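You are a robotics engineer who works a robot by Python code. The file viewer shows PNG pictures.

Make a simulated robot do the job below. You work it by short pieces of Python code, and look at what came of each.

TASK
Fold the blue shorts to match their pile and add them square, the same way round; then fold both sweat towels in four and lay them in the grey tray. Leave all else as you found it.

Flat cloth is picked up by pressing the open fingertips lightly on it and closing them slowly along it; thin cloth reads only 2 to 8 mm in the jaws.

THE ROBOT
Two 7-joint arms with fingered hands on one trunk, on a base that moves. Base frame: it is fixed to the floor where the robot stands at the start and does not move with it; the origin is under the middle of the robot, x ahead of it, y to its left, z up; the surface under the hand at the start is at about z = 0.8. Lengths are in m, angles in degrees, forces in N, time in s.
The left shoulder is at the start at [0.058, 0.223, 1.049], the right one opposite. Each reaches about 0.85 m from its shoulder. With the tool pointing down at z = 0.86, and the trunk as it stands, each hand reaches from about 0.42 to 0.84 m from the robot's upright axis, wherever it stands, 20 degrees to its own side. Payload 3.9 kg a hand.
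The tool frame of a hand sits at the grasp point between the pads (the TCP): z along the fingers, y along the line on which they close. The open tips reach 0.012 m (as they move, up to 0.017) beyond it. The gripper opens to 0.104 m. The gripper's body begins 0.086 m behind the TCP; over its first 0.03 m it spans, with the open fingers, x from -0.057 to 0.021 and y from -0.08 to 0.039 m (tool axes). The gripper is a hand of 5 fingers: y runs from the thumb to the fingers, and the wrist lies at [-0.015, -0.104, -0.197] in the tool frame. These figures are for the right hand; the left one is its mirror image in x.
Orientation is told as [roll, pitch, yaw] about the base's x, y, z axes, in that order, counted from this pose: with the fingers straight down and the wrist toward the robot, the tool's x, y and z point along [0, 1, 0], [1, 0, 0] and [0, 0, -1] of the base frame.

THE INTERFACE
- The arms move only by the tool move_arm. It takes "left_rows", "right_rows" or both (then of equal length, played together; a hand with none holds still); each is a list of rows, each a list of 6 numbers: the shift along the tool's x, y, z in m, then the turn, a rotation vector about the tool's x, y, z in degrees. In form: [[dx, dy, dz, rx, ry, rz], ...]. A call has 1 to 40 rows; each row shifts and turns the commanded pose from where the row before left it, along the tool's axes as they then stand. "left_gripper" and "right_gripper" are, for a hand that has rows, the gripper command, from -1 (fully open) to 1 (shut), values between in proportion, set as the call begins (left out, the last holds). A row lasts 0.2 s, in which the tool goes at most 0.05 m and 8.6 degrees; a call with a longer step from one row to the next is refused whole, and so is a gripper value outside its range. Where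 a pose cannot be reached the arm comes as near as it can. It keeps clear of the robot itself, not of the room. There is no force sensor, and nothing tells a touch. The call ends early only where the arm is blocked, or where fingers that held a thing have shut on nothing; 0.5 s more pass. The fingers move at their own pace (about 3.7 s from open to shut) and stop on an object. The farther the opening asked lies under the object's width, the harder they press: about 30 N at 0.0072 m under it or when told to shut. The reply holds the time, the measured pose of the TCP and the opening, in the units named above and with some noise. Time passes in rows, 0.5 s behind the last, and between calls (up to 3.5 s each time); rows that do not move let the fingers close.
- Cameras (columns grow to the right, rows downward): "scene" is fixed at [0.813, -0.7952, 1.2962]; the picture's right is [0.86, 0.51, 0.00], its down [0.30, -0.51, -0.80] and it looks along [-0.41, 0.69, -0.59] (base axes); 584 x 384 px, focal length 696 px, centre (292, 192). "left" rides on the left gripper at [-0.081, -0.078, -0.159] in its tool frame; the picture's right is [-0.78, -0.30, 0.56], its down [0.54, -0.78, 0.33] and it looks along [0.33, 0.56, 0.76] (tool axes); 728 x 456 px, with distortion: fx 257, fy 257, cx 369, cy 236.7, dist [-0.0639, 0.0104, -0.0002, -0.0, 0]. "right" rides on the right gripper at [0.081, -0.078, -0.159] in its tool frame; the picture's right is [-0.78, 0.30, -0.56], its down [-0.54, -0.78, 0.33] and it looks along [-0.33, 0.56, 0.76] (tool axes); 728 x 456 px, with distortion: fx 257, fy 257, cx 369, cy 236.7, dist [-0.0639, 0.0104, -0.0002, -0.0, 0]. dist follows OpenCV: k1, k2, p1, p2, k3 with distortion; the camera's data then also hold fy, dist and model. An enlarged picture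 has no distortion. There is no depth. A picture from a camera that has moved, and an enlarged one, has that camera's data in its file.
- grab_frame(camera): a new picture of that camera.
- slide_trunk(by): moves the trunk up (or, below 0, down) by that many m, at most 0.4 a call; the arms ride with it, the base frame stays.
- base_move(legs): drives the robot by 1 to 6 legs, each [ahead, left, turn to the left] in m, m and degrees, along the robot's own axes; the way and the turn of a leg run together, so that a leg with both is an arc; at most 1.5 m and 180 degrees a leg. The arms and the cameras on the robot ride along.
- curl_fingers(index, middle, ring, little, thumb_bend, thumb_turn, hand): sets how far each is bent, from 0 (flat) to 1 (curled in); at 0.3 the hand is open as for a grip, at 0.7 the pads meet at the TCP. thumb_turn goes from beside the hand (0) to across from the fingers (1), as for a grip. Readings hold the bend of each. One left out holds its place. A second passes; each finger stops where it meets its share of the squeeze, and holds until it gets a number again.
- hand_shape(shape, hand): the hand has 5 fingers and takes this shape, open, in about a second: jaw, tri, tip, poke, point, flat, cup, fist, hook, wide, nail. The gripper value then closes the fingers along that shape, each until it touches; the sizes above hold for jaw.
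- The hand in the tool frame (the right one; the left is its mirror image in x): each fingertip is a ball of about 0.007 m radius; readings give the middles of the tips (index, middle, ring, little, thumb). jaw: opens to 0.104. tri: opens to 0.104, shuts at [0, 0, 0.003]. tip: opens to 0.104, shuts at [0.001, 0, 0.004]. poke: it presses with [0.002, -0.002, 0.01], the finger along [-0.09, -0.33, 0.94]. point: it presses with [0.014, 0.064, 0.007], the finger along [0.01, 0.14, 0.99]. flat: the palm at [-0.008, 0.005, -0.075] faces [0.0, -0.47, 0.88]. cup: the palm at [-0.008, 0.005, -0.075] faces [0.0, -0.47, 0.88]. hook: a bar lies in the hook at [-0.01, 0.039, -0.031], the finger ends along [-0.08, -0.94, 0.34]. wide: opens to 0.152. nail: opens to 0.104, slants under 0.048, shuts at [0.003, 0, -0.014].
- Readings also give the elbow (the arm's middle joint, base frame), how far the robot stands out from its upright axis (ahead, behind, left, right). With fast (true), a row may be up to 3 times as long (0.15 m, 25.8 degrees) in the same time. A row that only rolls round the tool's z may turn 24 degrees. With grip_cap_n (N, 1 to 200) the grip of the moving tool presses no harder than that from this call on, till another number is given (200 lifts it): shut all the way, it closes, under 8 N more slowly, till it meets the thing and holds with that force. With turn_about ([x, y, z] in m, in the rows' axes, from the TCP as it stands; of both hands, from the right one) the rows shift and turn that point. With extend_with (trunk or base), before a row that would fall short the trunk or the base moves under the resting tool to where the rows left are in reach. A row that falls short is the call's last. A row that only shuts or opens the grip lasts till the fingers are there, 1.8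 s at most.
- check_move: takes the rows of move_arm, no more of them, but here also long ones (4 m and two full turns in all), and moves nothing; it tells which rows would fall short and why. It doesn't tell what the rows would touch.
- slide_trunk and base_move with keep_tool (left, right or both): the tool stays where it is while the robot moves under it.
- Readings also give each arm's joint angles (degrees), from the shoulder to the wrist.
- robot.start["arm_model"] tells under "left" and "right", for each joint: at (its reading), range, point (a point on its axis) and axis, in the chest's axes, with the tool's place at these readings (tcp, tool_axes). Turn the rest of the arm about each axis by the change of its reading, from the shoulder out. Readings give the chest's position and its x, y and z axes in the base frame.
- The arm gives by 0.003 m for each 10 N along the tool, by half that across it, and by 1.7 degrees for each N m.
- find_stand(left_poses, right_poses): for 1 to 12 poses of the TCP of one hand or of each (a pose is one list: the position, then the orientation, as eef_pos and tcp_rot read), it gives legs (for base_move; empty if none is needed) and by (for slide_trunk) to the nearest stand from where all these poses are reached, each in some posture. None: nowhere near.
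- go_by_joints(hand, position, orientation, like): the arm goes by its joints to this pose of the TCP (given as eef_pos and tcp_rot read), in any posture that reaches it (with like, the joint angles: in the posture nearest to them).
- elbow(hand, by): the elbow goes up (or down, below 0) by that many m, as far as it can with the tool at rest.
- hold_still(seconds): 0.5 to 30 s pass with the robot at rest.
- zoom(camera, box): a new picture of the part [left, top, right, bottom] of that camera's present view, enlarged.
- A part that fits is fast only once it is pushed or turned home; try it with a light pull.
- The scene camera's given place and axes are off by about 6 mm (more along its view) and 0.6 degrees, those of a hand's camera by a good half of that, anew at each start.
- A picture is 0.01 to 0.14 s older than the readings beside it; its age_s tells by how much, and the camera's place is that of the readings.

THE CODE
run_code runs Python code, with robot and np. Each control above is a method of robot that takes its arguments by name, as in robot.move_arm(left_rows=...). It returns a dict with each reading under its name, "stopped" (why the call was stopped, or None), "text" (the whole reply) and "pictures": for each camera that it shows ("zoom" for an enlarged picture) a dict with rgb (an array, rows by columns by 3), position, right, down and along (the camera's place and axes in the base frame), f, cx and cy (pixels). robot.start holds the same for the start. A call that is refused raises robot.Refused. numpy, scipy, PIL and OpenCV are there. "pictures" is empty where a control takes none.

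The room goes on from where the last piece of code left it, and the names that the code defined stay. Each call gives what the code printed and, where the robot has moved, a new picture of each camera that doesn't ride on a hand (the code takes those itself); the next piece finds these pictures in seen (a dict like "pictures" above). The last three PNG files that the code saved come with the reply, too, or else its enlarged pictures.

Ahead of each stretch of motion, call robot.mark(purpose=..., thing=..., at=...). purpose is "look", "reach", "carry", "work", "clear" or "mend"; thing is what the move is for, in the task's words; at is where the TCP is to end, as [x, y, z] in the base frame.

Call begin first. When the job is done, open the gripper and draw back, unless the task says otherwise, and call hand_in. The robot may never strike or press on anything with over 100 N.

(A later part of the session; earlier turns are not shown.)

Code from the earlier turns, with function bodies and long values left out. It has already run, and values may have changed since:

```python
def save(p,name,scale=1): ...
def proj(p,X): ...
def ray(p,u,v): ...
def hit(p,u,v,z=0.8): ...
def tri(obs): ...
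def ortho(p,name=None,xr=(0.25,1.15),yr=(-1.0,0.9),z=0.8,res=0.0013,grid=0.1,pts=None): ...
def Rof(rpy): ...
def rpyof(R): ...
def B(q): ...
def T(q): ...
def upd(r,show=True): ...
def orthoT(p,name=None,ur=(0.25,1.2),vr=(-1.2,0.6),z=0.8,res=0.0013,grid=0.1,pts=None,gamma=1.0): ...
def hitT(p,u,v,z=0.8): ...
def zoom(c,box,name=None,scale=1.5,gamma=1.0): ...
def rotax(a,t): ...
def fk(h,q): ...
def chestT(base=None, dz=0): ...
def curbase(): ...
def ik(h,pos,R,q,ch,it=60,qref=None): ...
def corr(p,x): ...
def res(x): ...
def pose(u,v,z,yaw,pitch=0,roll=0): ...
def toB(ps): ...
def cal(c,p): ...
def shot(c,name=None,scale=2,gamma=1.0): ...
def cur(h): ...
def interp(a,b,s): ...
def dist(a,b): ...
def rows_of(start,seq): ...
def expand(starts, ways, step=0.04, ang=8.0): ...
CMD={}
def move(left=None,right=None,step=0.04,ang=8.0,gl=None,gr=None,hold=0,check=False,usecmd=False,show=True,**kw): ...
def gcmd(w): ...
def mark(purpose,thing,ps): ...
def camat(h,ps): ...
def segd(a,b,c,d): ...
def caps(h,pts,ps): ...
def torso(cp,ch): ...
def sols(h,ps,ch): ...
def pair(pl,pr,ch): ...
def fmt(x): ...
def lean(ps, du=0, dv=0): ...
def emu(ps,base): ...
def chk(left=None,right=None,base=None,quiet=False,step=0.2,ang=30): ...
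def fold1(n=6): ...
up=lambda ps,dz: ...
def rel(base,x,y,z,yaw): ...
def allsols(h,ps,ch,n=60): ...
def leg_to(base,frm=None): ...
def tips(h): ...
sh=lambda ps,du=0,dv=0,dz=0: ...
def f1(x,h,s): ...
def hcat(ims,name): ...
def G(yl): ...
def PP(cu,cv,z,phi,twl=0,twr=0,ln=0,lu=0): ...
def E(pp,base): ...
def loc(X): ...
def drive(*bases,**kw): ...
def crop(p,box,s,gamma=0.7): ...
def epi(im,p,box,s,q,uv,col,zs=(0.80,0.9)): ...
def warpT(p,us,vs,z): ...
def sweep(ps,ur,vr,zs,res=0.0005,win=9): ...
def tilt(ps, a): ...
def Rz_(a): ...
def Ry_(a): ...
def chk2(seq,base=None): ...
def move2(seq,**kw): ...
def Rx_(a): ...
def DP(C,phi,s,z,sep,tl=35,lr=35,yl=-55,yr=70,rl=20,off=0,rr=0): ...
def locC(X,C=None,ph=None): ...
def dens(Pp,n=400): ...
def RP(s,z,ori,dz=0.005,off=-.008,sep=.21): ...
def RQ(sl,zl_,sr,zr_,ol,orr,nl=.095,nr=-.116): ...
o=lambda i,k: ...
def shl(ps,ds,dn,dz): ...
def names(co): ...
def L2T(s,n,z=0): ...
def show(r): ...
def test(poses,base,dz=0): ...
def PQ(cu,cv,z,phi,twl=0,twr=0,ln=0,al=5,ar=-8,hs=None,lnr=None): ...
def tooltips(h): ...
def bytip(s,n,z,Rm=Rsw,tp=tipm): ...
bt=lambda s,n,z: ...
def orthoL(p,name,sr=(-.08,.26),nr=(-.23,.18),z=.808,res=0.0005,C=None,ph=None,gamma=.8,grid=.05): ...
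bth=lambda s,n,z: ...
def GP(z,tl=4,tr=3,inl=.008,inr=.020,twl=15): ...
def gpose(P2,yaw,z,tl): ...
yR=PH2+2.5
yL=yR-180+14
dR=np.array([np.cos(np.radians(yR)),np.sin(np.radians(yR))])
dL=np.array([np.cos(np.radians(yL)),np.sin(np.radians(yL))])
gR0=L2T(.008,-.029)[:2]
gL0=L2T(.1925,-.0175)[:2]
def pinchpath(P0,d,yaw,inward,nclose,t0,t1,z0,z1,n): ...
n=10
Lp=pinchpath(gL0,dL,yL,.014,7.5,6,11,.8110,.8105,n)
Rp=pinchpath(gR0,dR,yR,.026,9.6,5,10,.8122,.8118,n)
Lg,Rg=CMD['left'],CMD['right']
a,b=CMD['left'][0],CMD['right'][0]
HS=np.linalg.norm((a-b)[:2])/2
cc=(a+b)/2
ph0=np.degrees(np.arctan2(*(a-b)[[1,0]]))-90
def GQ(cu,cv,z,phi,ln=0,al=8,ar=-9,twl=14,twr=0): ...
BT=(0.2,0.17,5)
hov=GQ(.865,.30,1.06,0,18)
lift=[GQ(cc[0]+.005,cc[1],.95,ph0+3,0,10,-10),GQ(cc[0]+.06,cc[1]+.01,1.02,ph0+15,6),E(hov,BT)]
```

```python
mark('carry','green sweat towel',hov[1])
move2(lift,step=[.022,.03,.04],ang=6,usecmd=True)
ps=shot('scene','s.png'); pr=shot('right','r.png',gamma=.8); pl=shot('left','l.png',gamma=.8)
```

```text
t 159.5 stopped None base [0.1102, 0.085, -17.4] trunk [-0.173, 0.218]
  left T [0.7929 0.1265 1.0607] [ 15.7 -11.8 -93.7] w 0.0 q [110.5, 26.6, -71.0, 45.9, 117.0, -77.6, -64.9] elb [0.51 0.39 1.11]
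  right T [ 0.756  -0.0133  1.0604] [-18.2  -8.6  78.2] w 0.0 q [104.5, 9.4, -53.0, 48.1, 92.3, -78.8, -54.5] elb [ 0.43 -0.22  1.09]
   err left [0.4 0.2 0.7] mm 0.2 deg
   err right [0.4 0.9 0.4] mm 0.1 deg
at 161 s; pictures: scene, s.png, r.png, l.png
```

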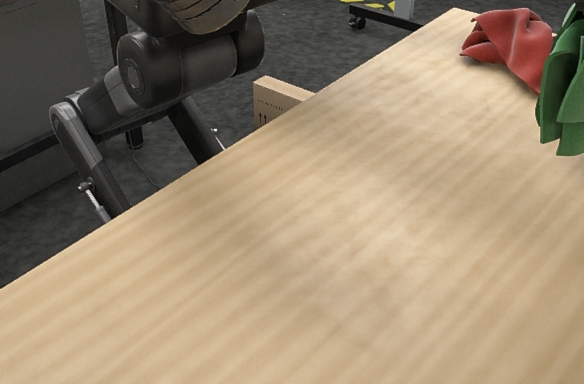

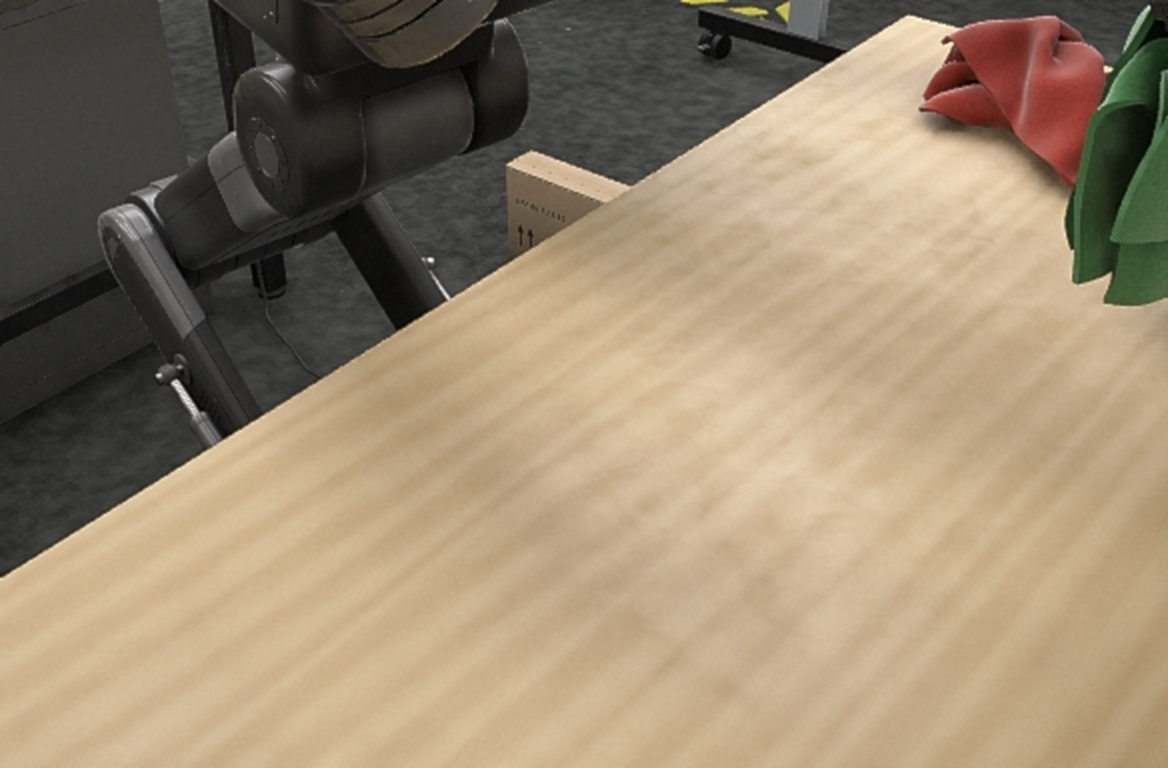

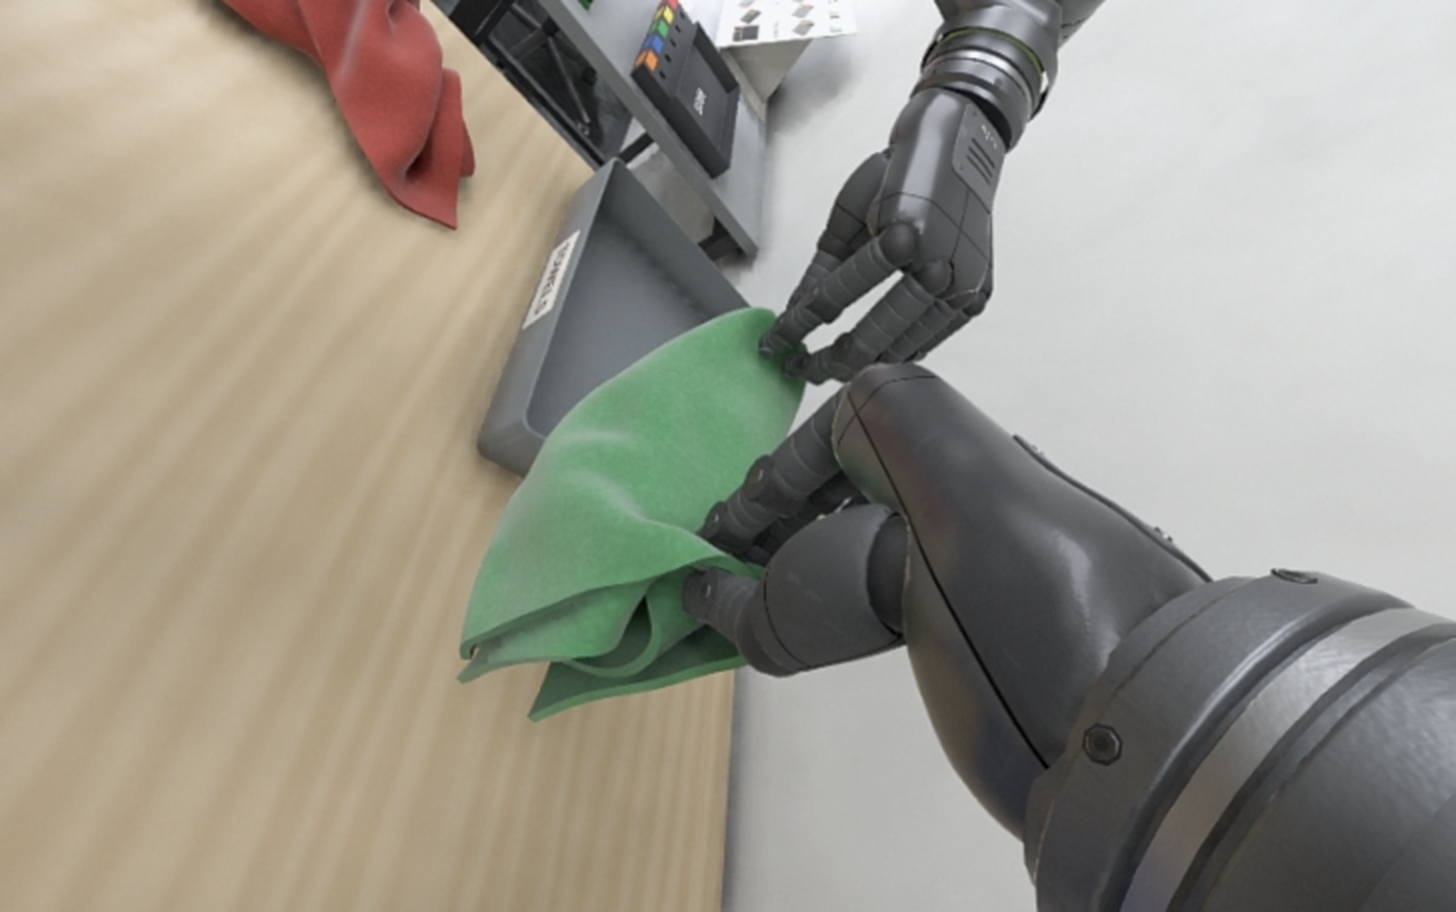

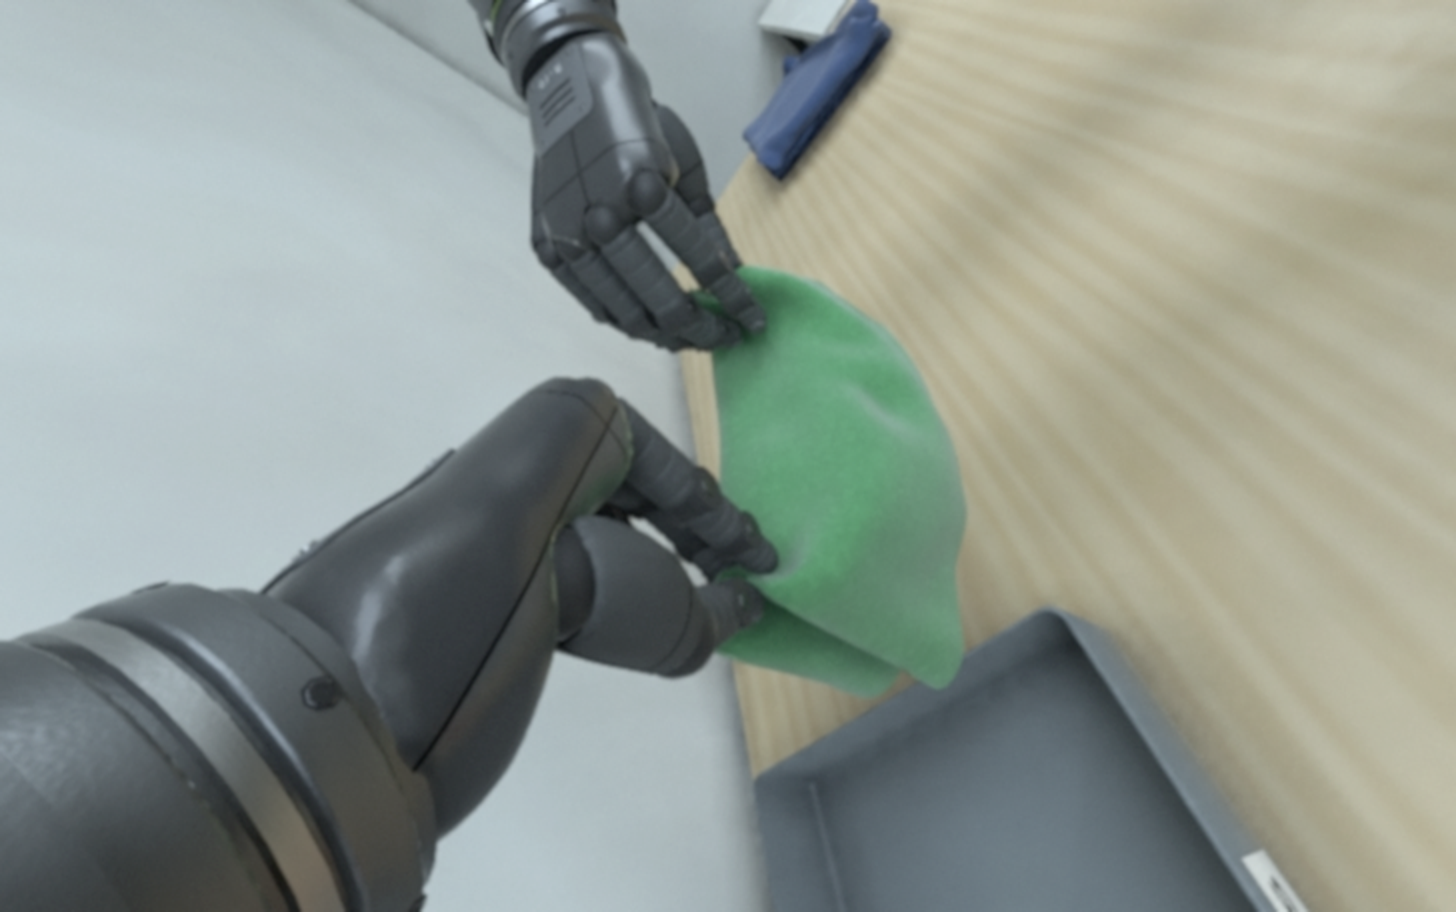

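```python
zs=cal('scene',zoom('scene',[470,0,584,180],'zs.png',scale=2.5,gamma=0.7))
zr=cal('right',zoom('right',[210,220,400,380],'zr.png',scale=2,gamma=0.7))
X,e=tri([(pr,525/2,418/2),(pl,1050/2,610/2)]); print('tray near right rim',T(X),e)
for q in [(757,777),(1050,607),(1285,870)]: print(hitT(pl,q[0]/2,q[1]/2,.878).round(3))
for q in [(612,160),(520,420),(750,300)]: print(hitT(pr,q[0]/2,q[1]/2,.878).round(3))
for q in [(812,785),(845,910)]: print('floor',hitT(pl,q[0]/2,q[1]/2,.806).round(3))
```

```text
tray near right rim [0.75522929 0.12658182 0.86970094] [array([3.2, 1.7]), array([ 4.5, -1.3])]
[1.017 0.126 0.878]
[0.757 0.127 0.878]
[0.738 0.252 0.878]
[0.743 0.449 0.878]
[0.743 0.117 0.878]
[0.988 0.474 0.878]
floor [1.029 0.128 0.806]
floor [1.027 0.218 0.806]
at 162 s; pictures: zs.png, zr.png
```

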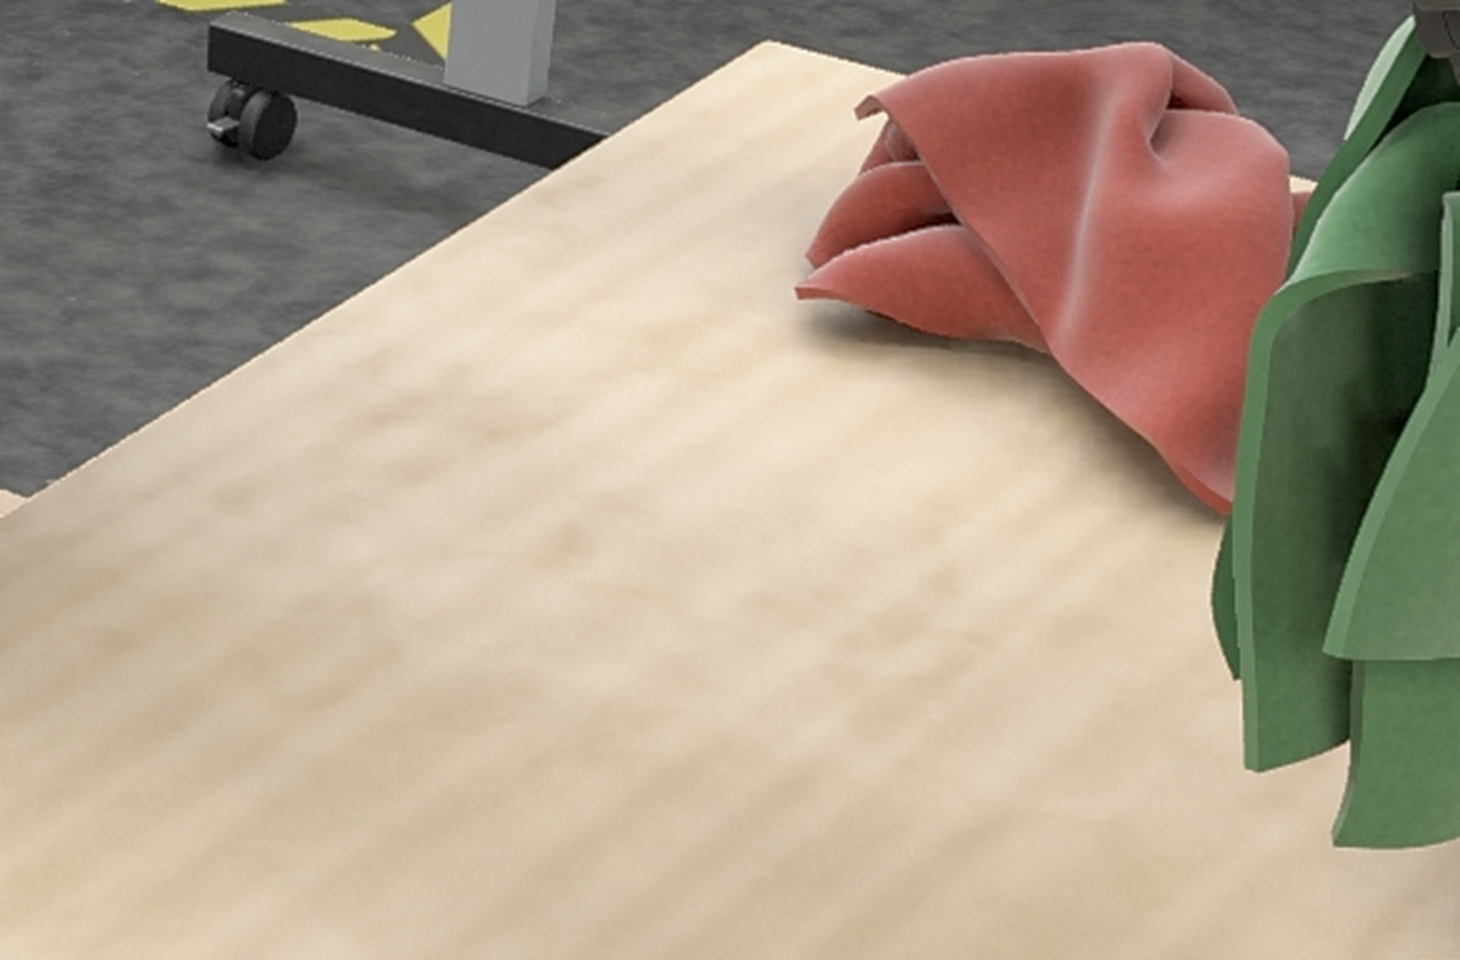

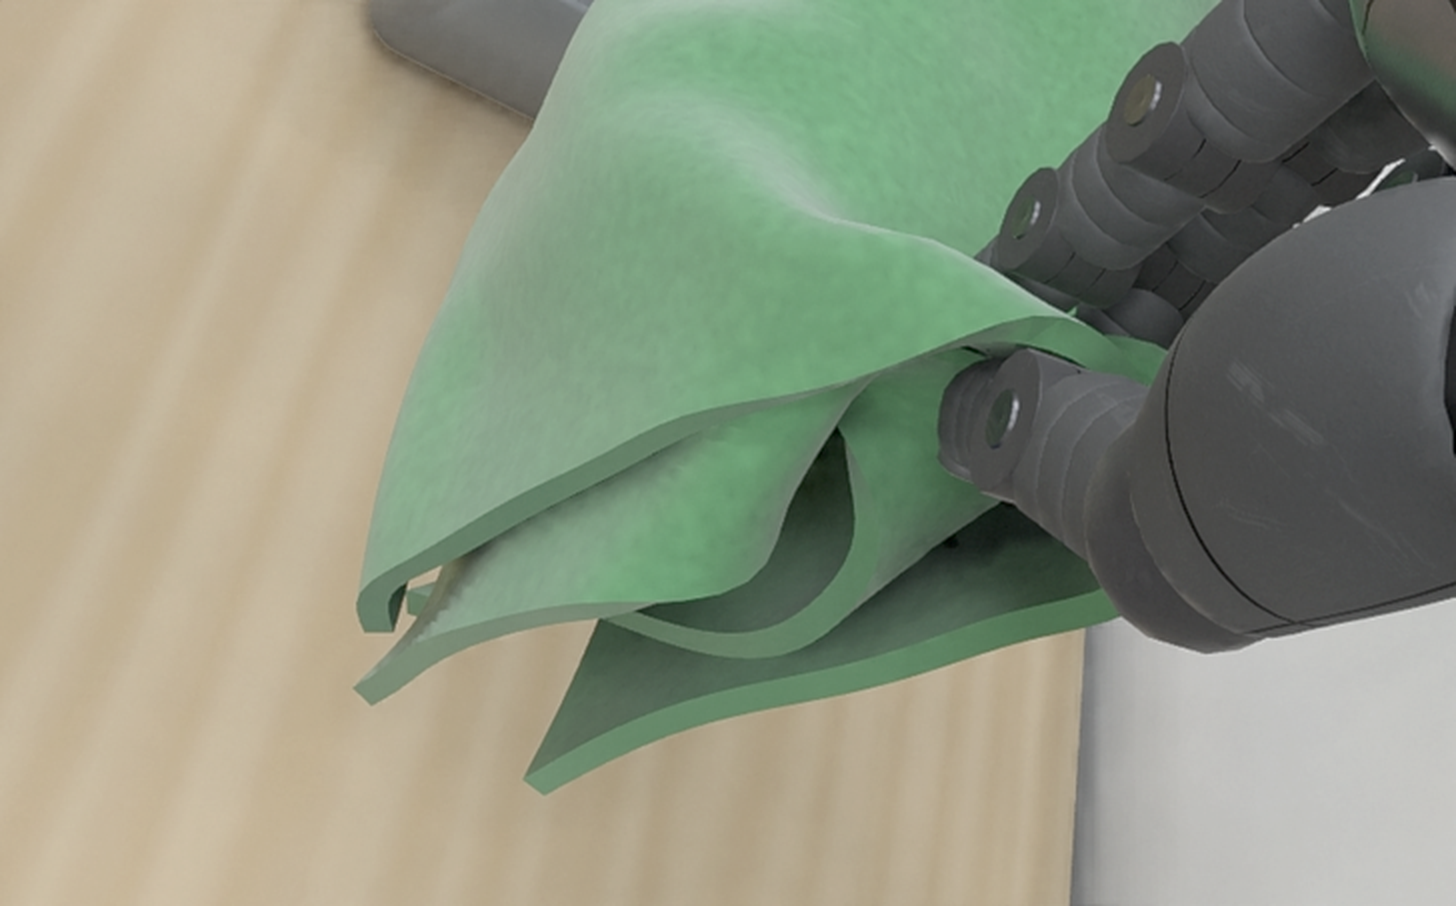

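```python
cc=(cur('left')[0]+cur('right')[0])/2; phc=-14.7
rl=lambda X:(Rz_(-phc)@(T(X)-cc)).round(3)
for nm,a,b in [('near outer',(1236,680),(376,632)),('near inner',(1252,770),(363,696)),('far inner',(1336,845),(410,600)),('far outer',(1330,655),(535,787))]:
    X,e=tri([(zs,a[0]/2.5,a[1]/2.5),(zr,b[0]/2,b[1]/2)]); print(nm,rl(X),e)
for z in (.90,.915,.93): print(z,'near crease corner',rl(hit(pl,943/2,686/2,z)),'far',rl(hit(pl,876/2,695/2,z)),'bulge',rl(hit(pl,966/2,510/2,z)))
```

```text
near outer [-0.013 -0.111 -0.117] [array([-4.6,  1.6]), array([ 7.7, -2.7])]
near inner [-0.003 -0.116 -0.13 ] [array([-5.8,  1.8]), array([ 9.4, -3.5])]
far inner [ 0.006 -0.094 -0.151] [array([-5.3,  1.8]), array([ 7.6, -2.6])]
far outer [ 0.012 -0.125 -0.096] [array([-5.4,  2.2]), array([ 8.5, -3.6])]
0.9 near crease corner [ 0.026  0.095 -0.161] far [ 0.073  0.092 -0.161] bulge [-0.015  0.001 -0.161]
0.915 near crease corner [ 0.017  0.099 -0.146] far [ 0.061  0.096 -0.146] bulge [-0.021  0.01  -0.146]
0.93 near crease corner [ 0.008  0.102 -0.131] far [ 0.05   0.099 -0.131] bulge [-0.028  0.018 -0.131]
at 162 s; pictures: none, as the robot has not moved
```

```python
mark('carry','green sweat towel',hov[1])
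drive(BT)
pr=shot('right','r.png',gamma=.8); pl=shot('left','l.png',gamma=.8)
lay=[GQ(.92,.313,1.02,0,24),GQ(.955,.313,.975,0,30),GQ(.962,.313,.95,0,33),GQ(.925,.313,.925,0,33)]
lay2=[GQ(.89,.313,.895,0,33),GQ(.85,.313,.862,0,30),GQ(.822,.313,.84,0,26)]
print(chk2(lay+lay2))
```

```text
t 163.7 stopped None base [0.2231, 0.1426, -2.7] trunk [-0.174, 0.217]
  left T [0.865  0.3726 1.0604] [ 15.7 -11.9 -79. ] w 0.0 q [110.4, 26.8, -71.0, 46.3, 116.9, -77.5, -64.8] elb [0.52 0.55 1.11]
  right T [0.8655 0.2278 1.0603] [-18.2  -8.6  92.8] w 0.0 q [104.5, 9.5, -53.0, 48.2, 92.2, -78.7, -54.4] elb [ 0.6  -0.06  1.09]
base T [0.202 0.171 5.   ]
every row is in reach
at 165 s; pictures: scene, r.png, l.png
```

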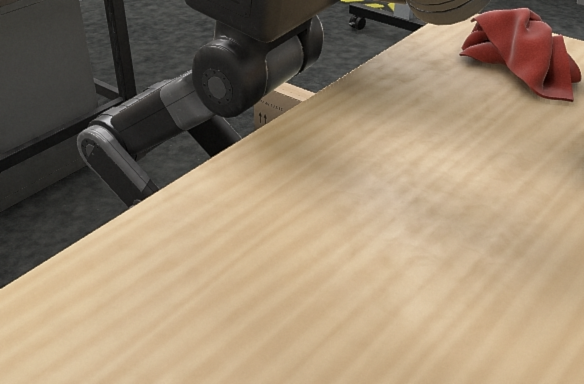

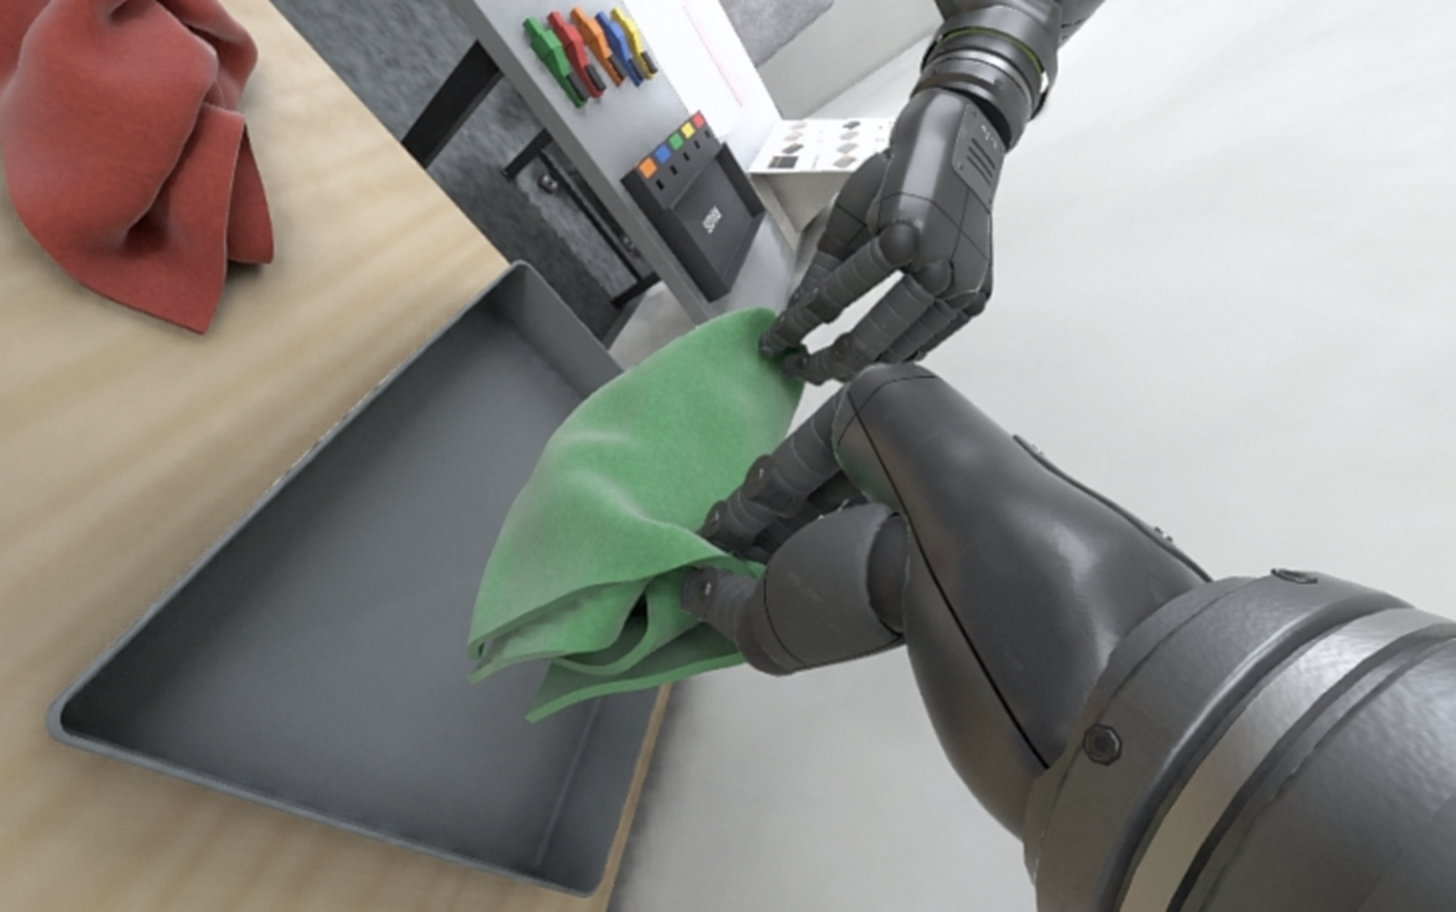

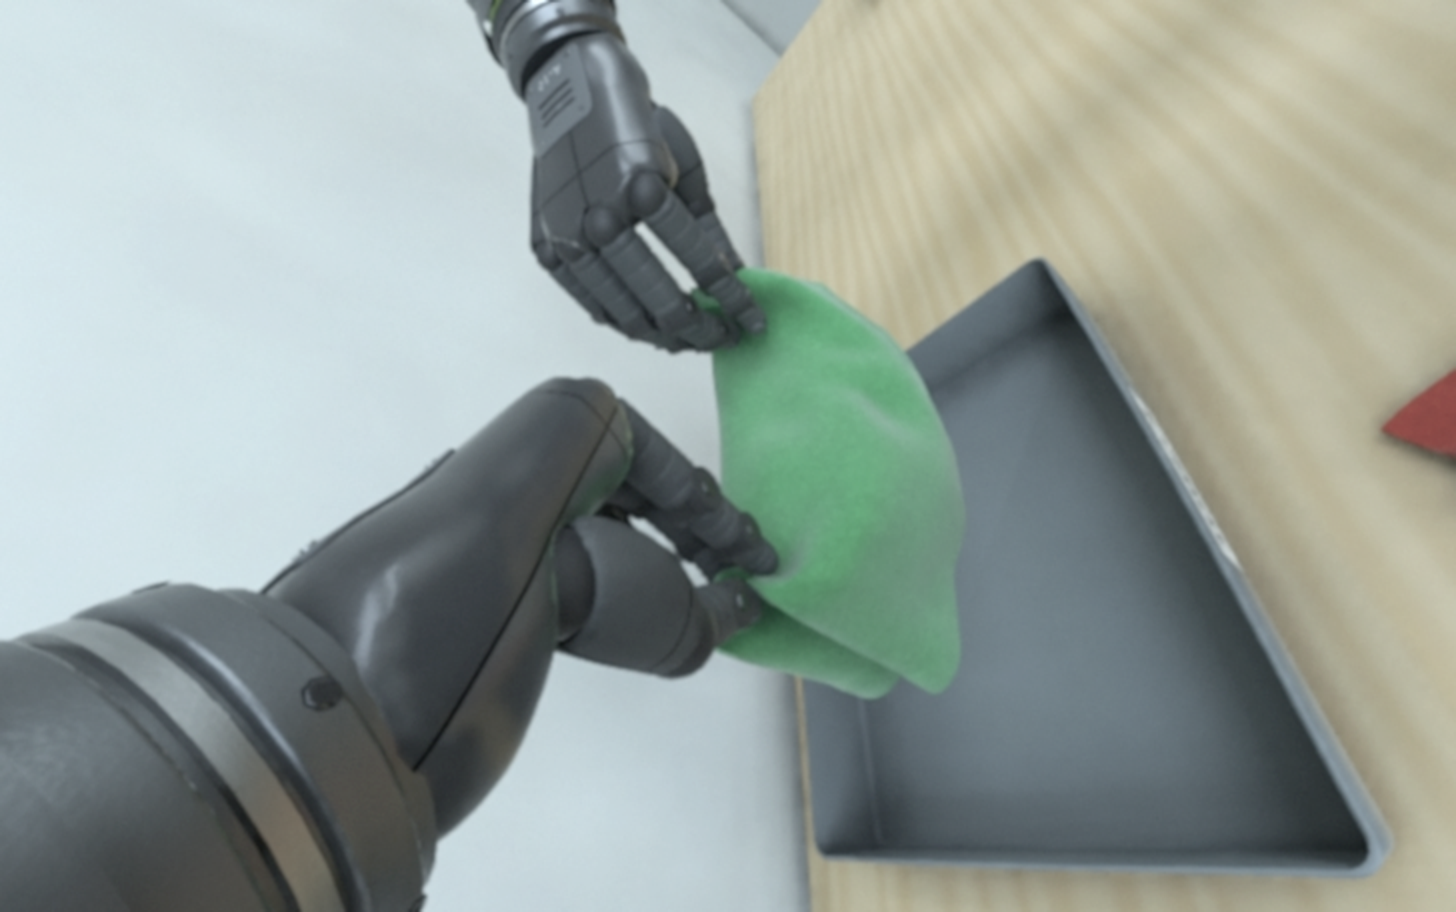

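```python
X,e=tri([(pr,64/2,718/2),(pl,1038/2,262/2)]); print('near right',T(X).round(3),e)
X,e=tri([(pr,518/2,263/2),(pl,1368/2,858/2)]); print('near left',T(X).round(3),e)
for zz in (.87,):
    print('far right',hitT(pr,595/2,890/2,zz).round(3),'far left',hitT(pl,818/2,852/2,zz).round(3))
print('floor far right',hitT(pr,535/2,868/2,.805).round(3),'floor far left',hitT(pl,880/2,840/2,.805).round(3))
X,e=tri([(pr,205/2,332/2),(pl,1382/2,430/2)]); print('R1',T(X).round(3),e)
prT,plT=pr,pl
zR1=cal('right',zoom('right',[0,0,180,180],'zr.png',scale=2,gamma=0.7))
zRs=cal('scene',zoom('scene',[440,0,584,110],'zs.png',scale=2.5,gamma=0.7))
```

```text
near right [0.757 0.125 0.867] [array([4.1, 1.1]), array([ 1.5, -1.1])]
near left [0.754 0.475 0.863] [array([2.4, 2.1]), array([ 8.9, -0.4])]
far right [1.022 0.124 0.87 ] far left [1.03  0.477 0.87 ]
floor far right [1.022 0.126 0.805] floor far left [1.028 0.473 0.805]
R1 [0.67  0.304 0.8  ] [array([2. , 1.6]), array([ 2.9, -1.4])]
at 166 s; pictures: zr.png, zs.png
```

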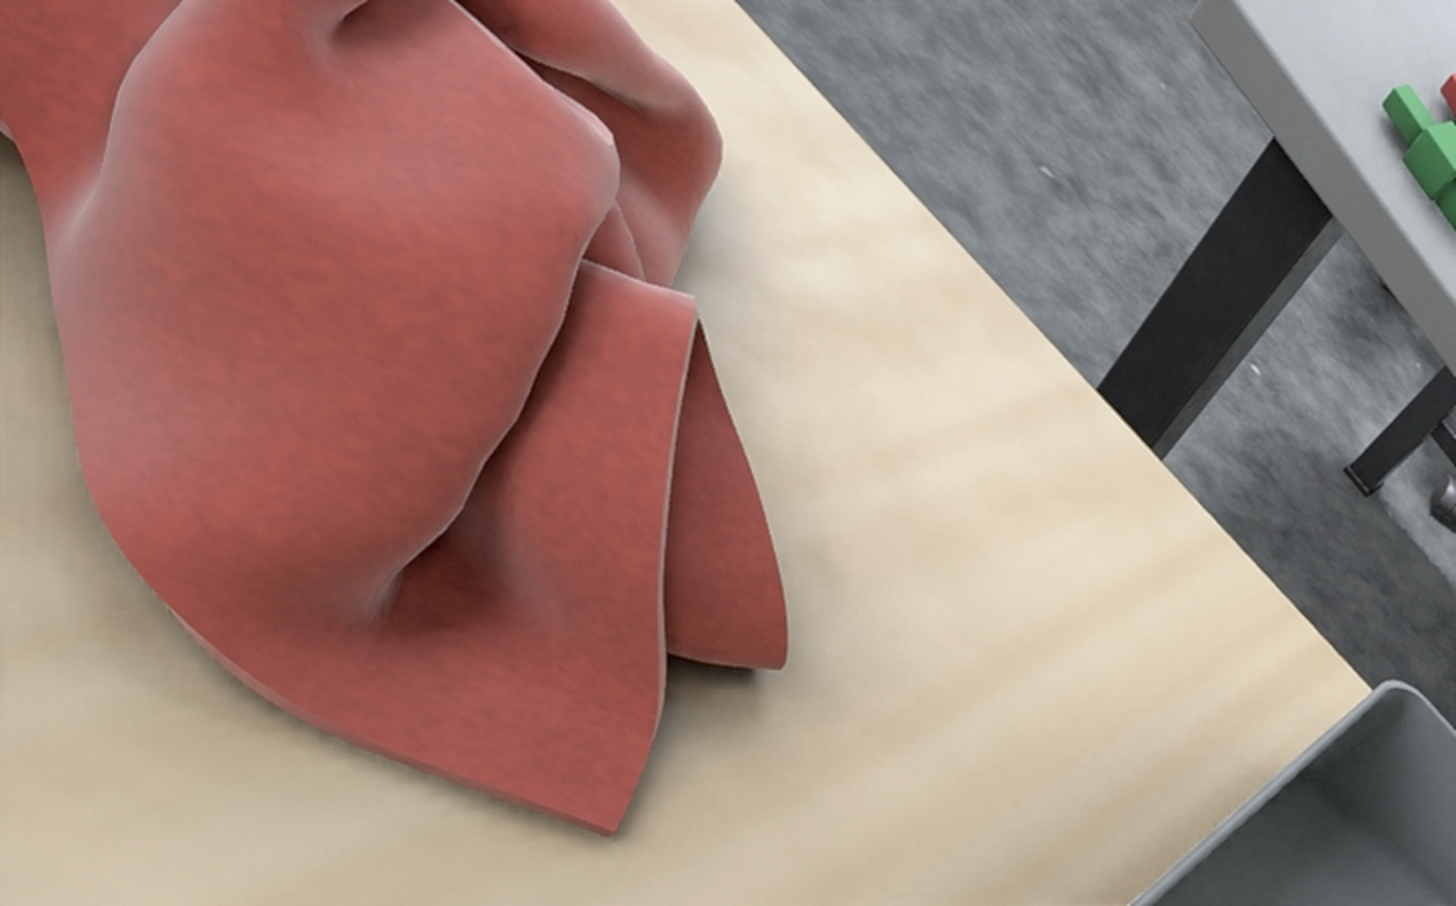

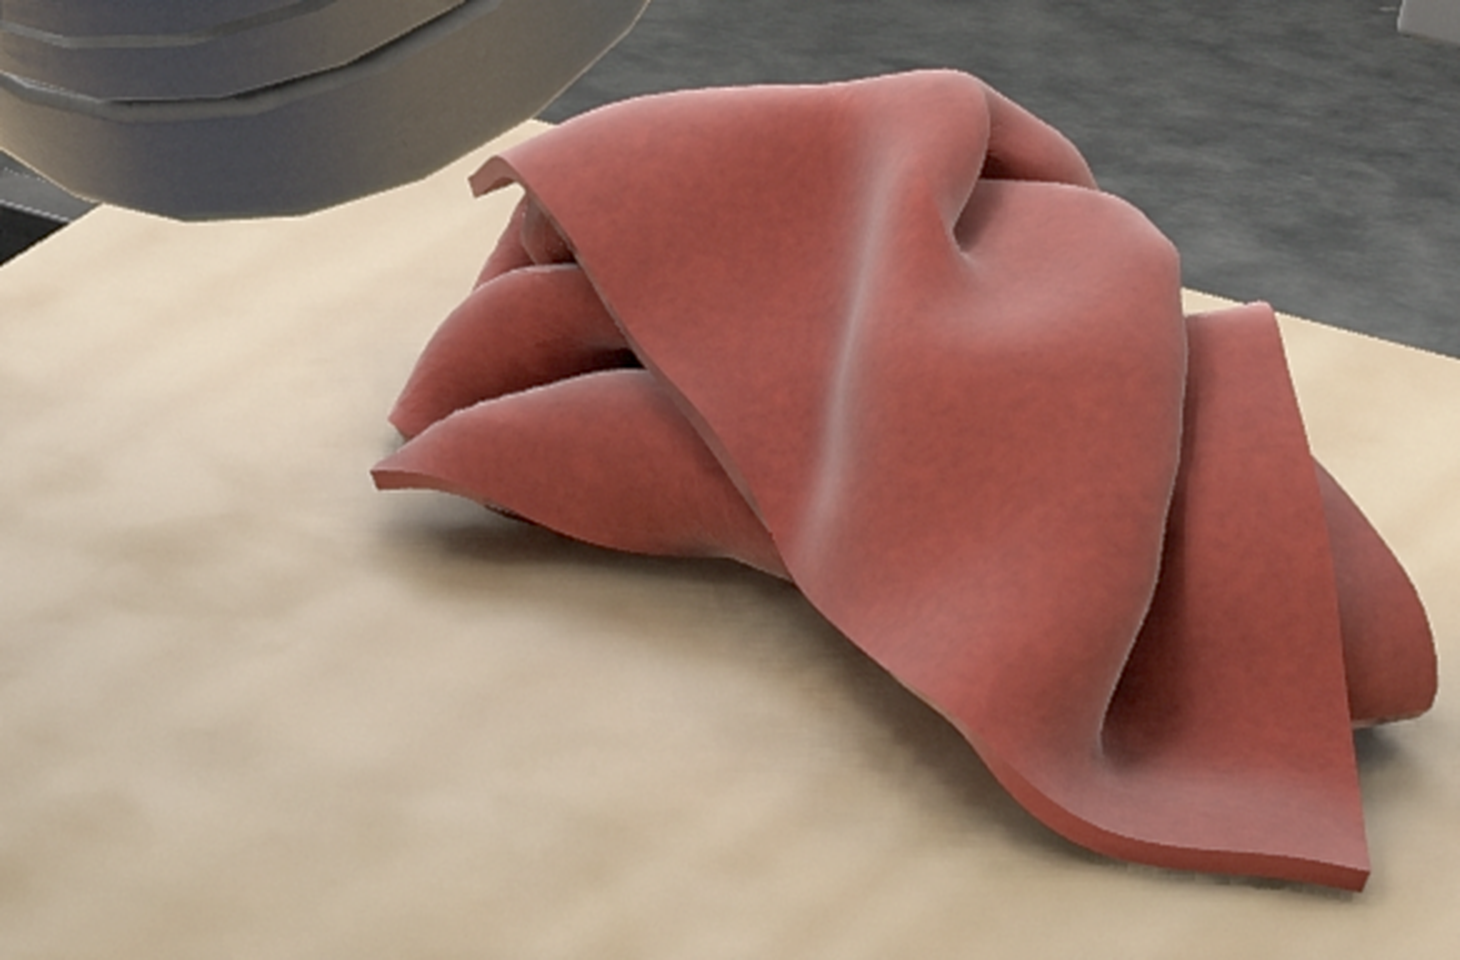

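```python
cv=.31
lay=[GQ(.915,cv,1.015,0,22),GQ(.948,cv,.975,0,27),GQ(.958,cv,.945,0,31),GQ(.92,cv,.922,0,33)]
mark('carry','green sweat towel: lay it in the grey tray',GQ(.822,cv,.84,0,26)[1])
move2(lay,step=[.03,.022,.016,.016],ang=6,usecmd=True)
pr=shot('right','r.png',gamma=.7); pl=shot('left','l.png',gamma=.7)
```

```text
t 168.9 stopped None base [0.223, 0.1425, -2.7] trunk [-0.174, 0.217]
  left T [0.9172 0.3808 0.9219] [ 30.8 -14.2 -82.7] w 0.0 q [92.8, 30.8, -69.1, 53.6, 115.1, -55.4, -83.8] elb [0.51 0.57 1.02]
  right T [0.9186 0.2374 0.9214] [-33.2  -7.8  94.6] w 0.0 q [88.3, 12.8, -57.2, 56.7, 83.2, -56.8, -65.7] elb [ 0.6  -0.08  1.  ]
   err left [-2.8 -1.8 -0.1] mm 0.5 deg
   err right [-1.4  0.  -0.6] mm 0.4 deg
at 169 s; pictures: scene, r.png, l.png
```

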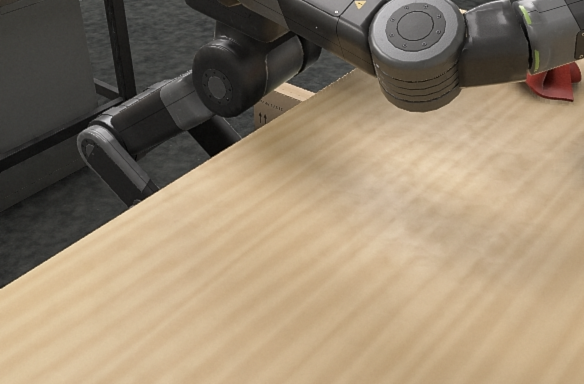

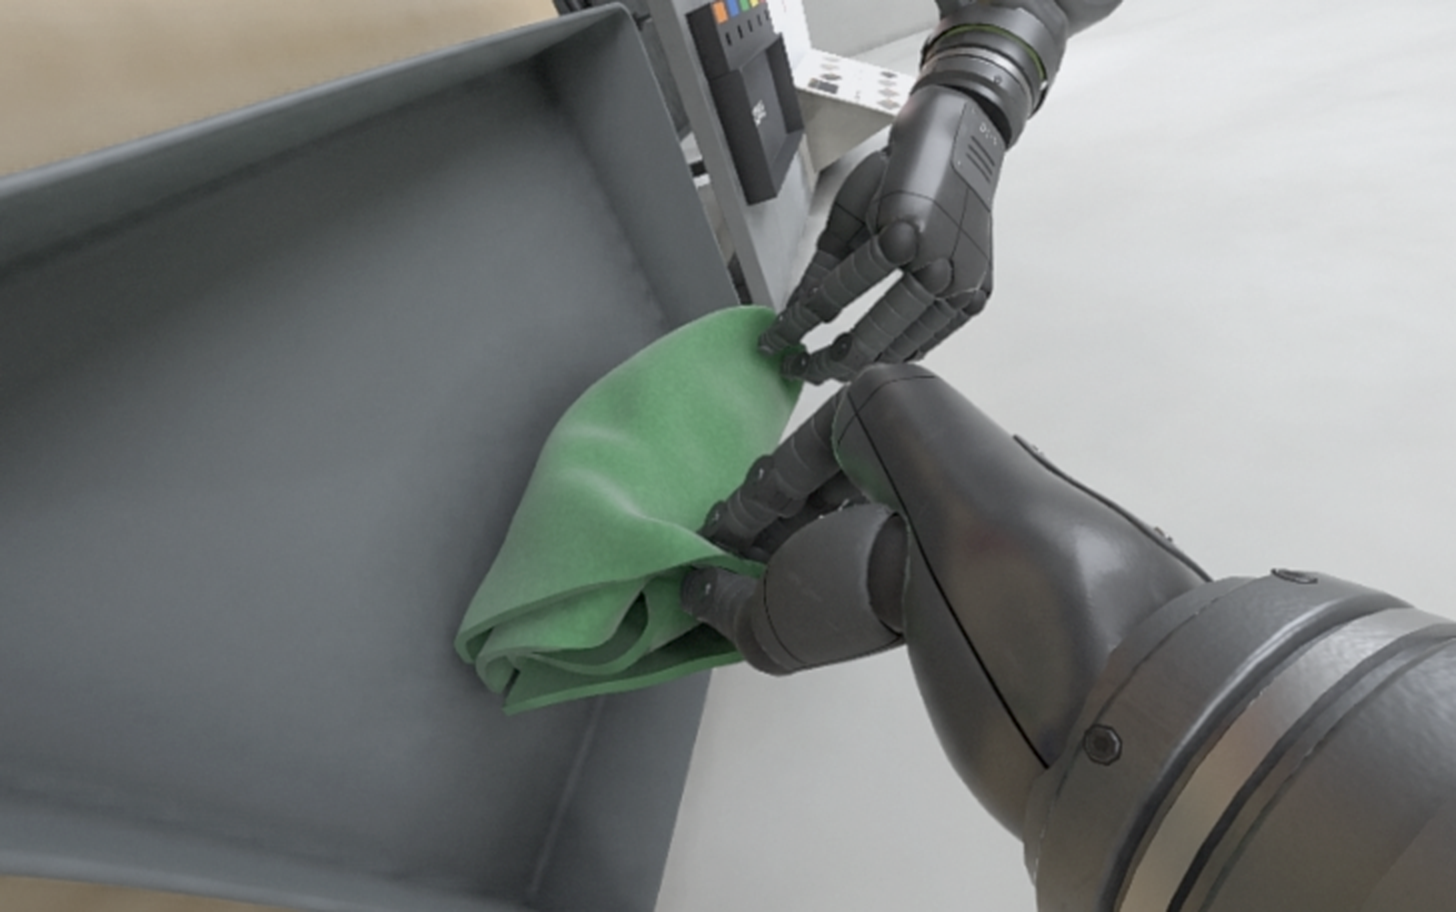

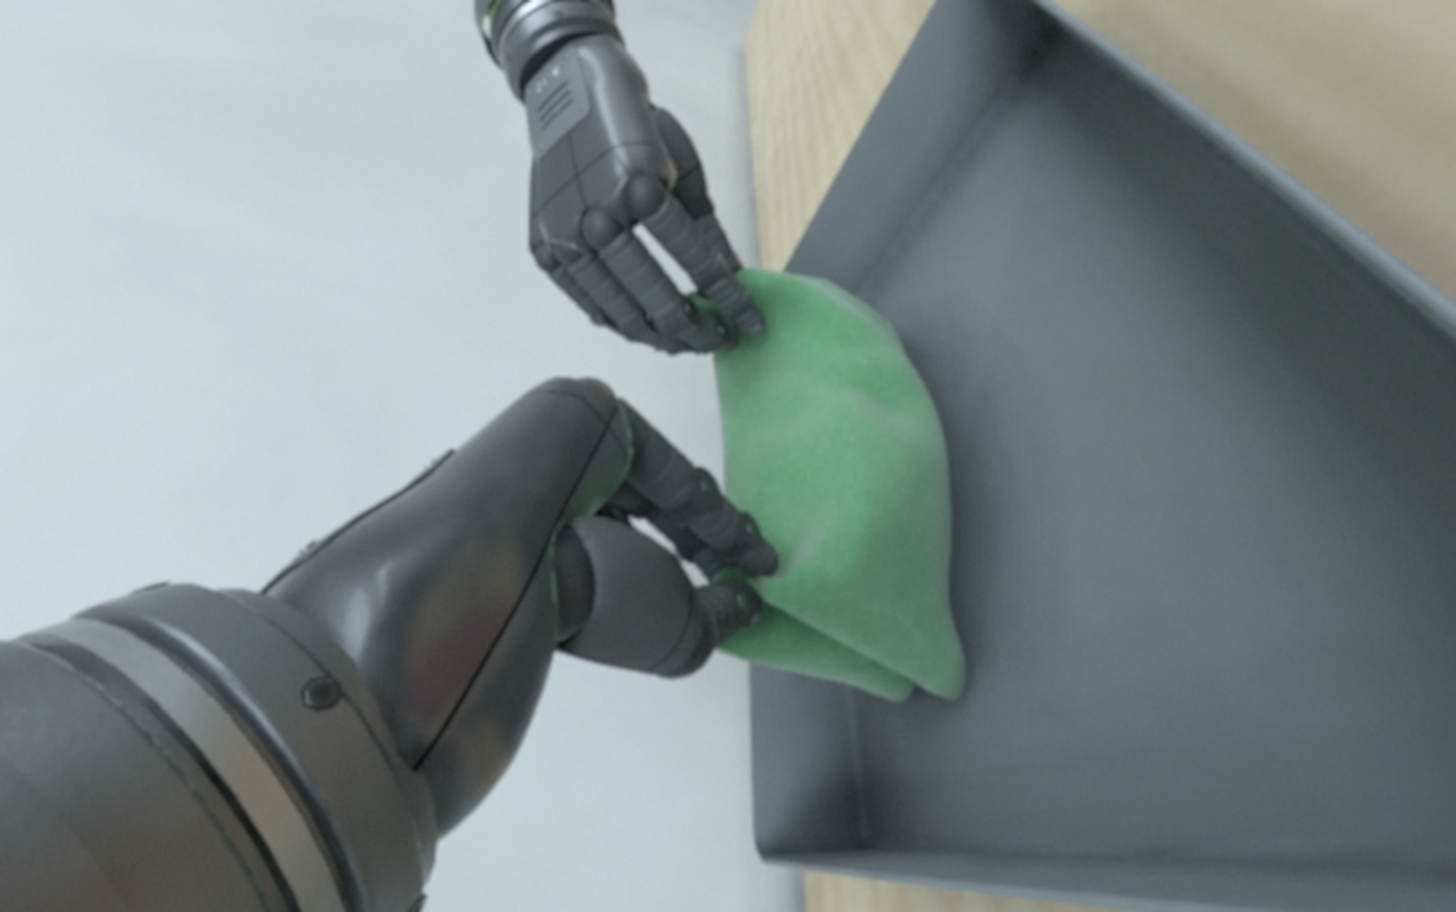

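```python
zr=cal('right',zoom('right',[215,270,345,370],'zr.png',scale=2,gamma=0.6))
print(hitT(pr,470/2,668/2,.808).round(3),hitT(pr,505/2,700/2,.808).round(3),hitT(pl,950/2,697/2,.81).round(3),hitT(pl,900/2,698/2,.81).round(3))
```

```text
[0.926 0.194 0.808] [0.952 0.191 0.808] [0.944 0.417 0.81 ] [0.979 0.411 0.81 ]
at 169 s; pictures: zr.png
```

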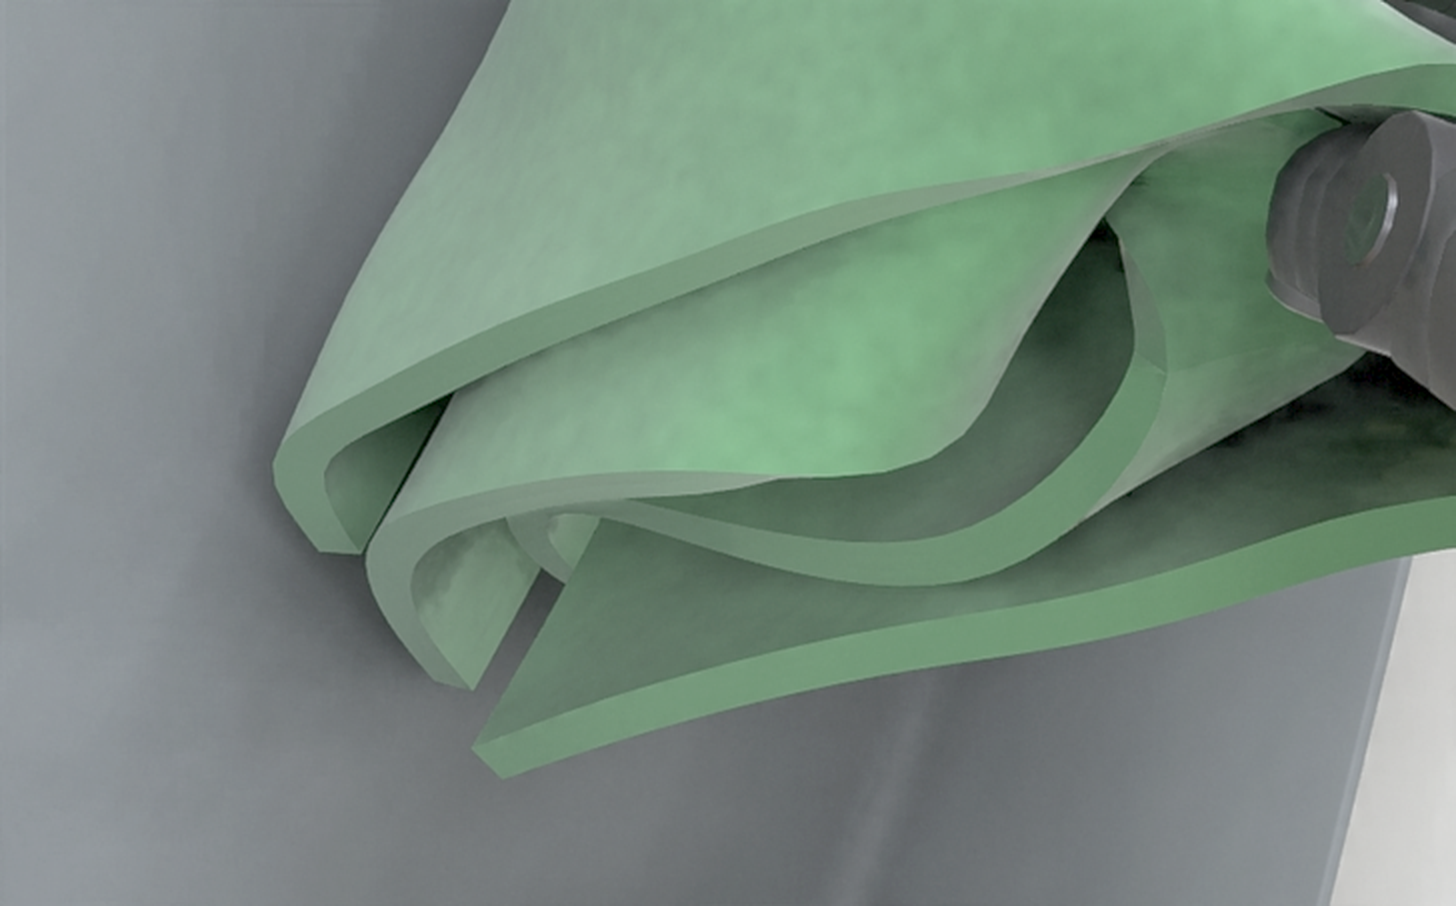

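```python
lay2=[GQ(.885,cv,.893,0,35),GQ(.848,cv,.862,0,34),GQ(.822,cv,.838,0,29)]
print(chk2(lay2))
move2(lay2,step=[.018,.018,.013],ang=6,usecmd=True)
pr=shot('right','r.png',gamma=.7); pl=shot('left','l.png',gamma=.7)
zr=cal('right',zoom('right',[240,220,440,400],'zr.png',scale=2,gamma=0.6))
```

```text
every row is in reach
t 171.6 stopped None base [0.223, 0.1425, -2.7] trunk [-0.174, 0.217]
  left T [0.8184 0.3809 0.8382] [ 26.7 -13.7 -81.4] w 0.0 q [82.1, 47.1, -72.9, 83.4, 110.4, -43.8, -71.9] elb [0.45 0.64 0.98]
  right T [0.8205 0.2373 0.8377] [-29.4  -8.   94.5] w 0.0 q [75.3, 23.2, -61.1, 84.7, 72.8, -52.8, -46.9] elb [ 0.57 -0.14  0.93]
   err left [-3.6 -1.7  0.2] mm 0.3 deg
   err right [-1.5 -0.1 -0.3] mm 0.2 deg
at 172 s; pictures: scene, r.png, l.png, zr.png
```

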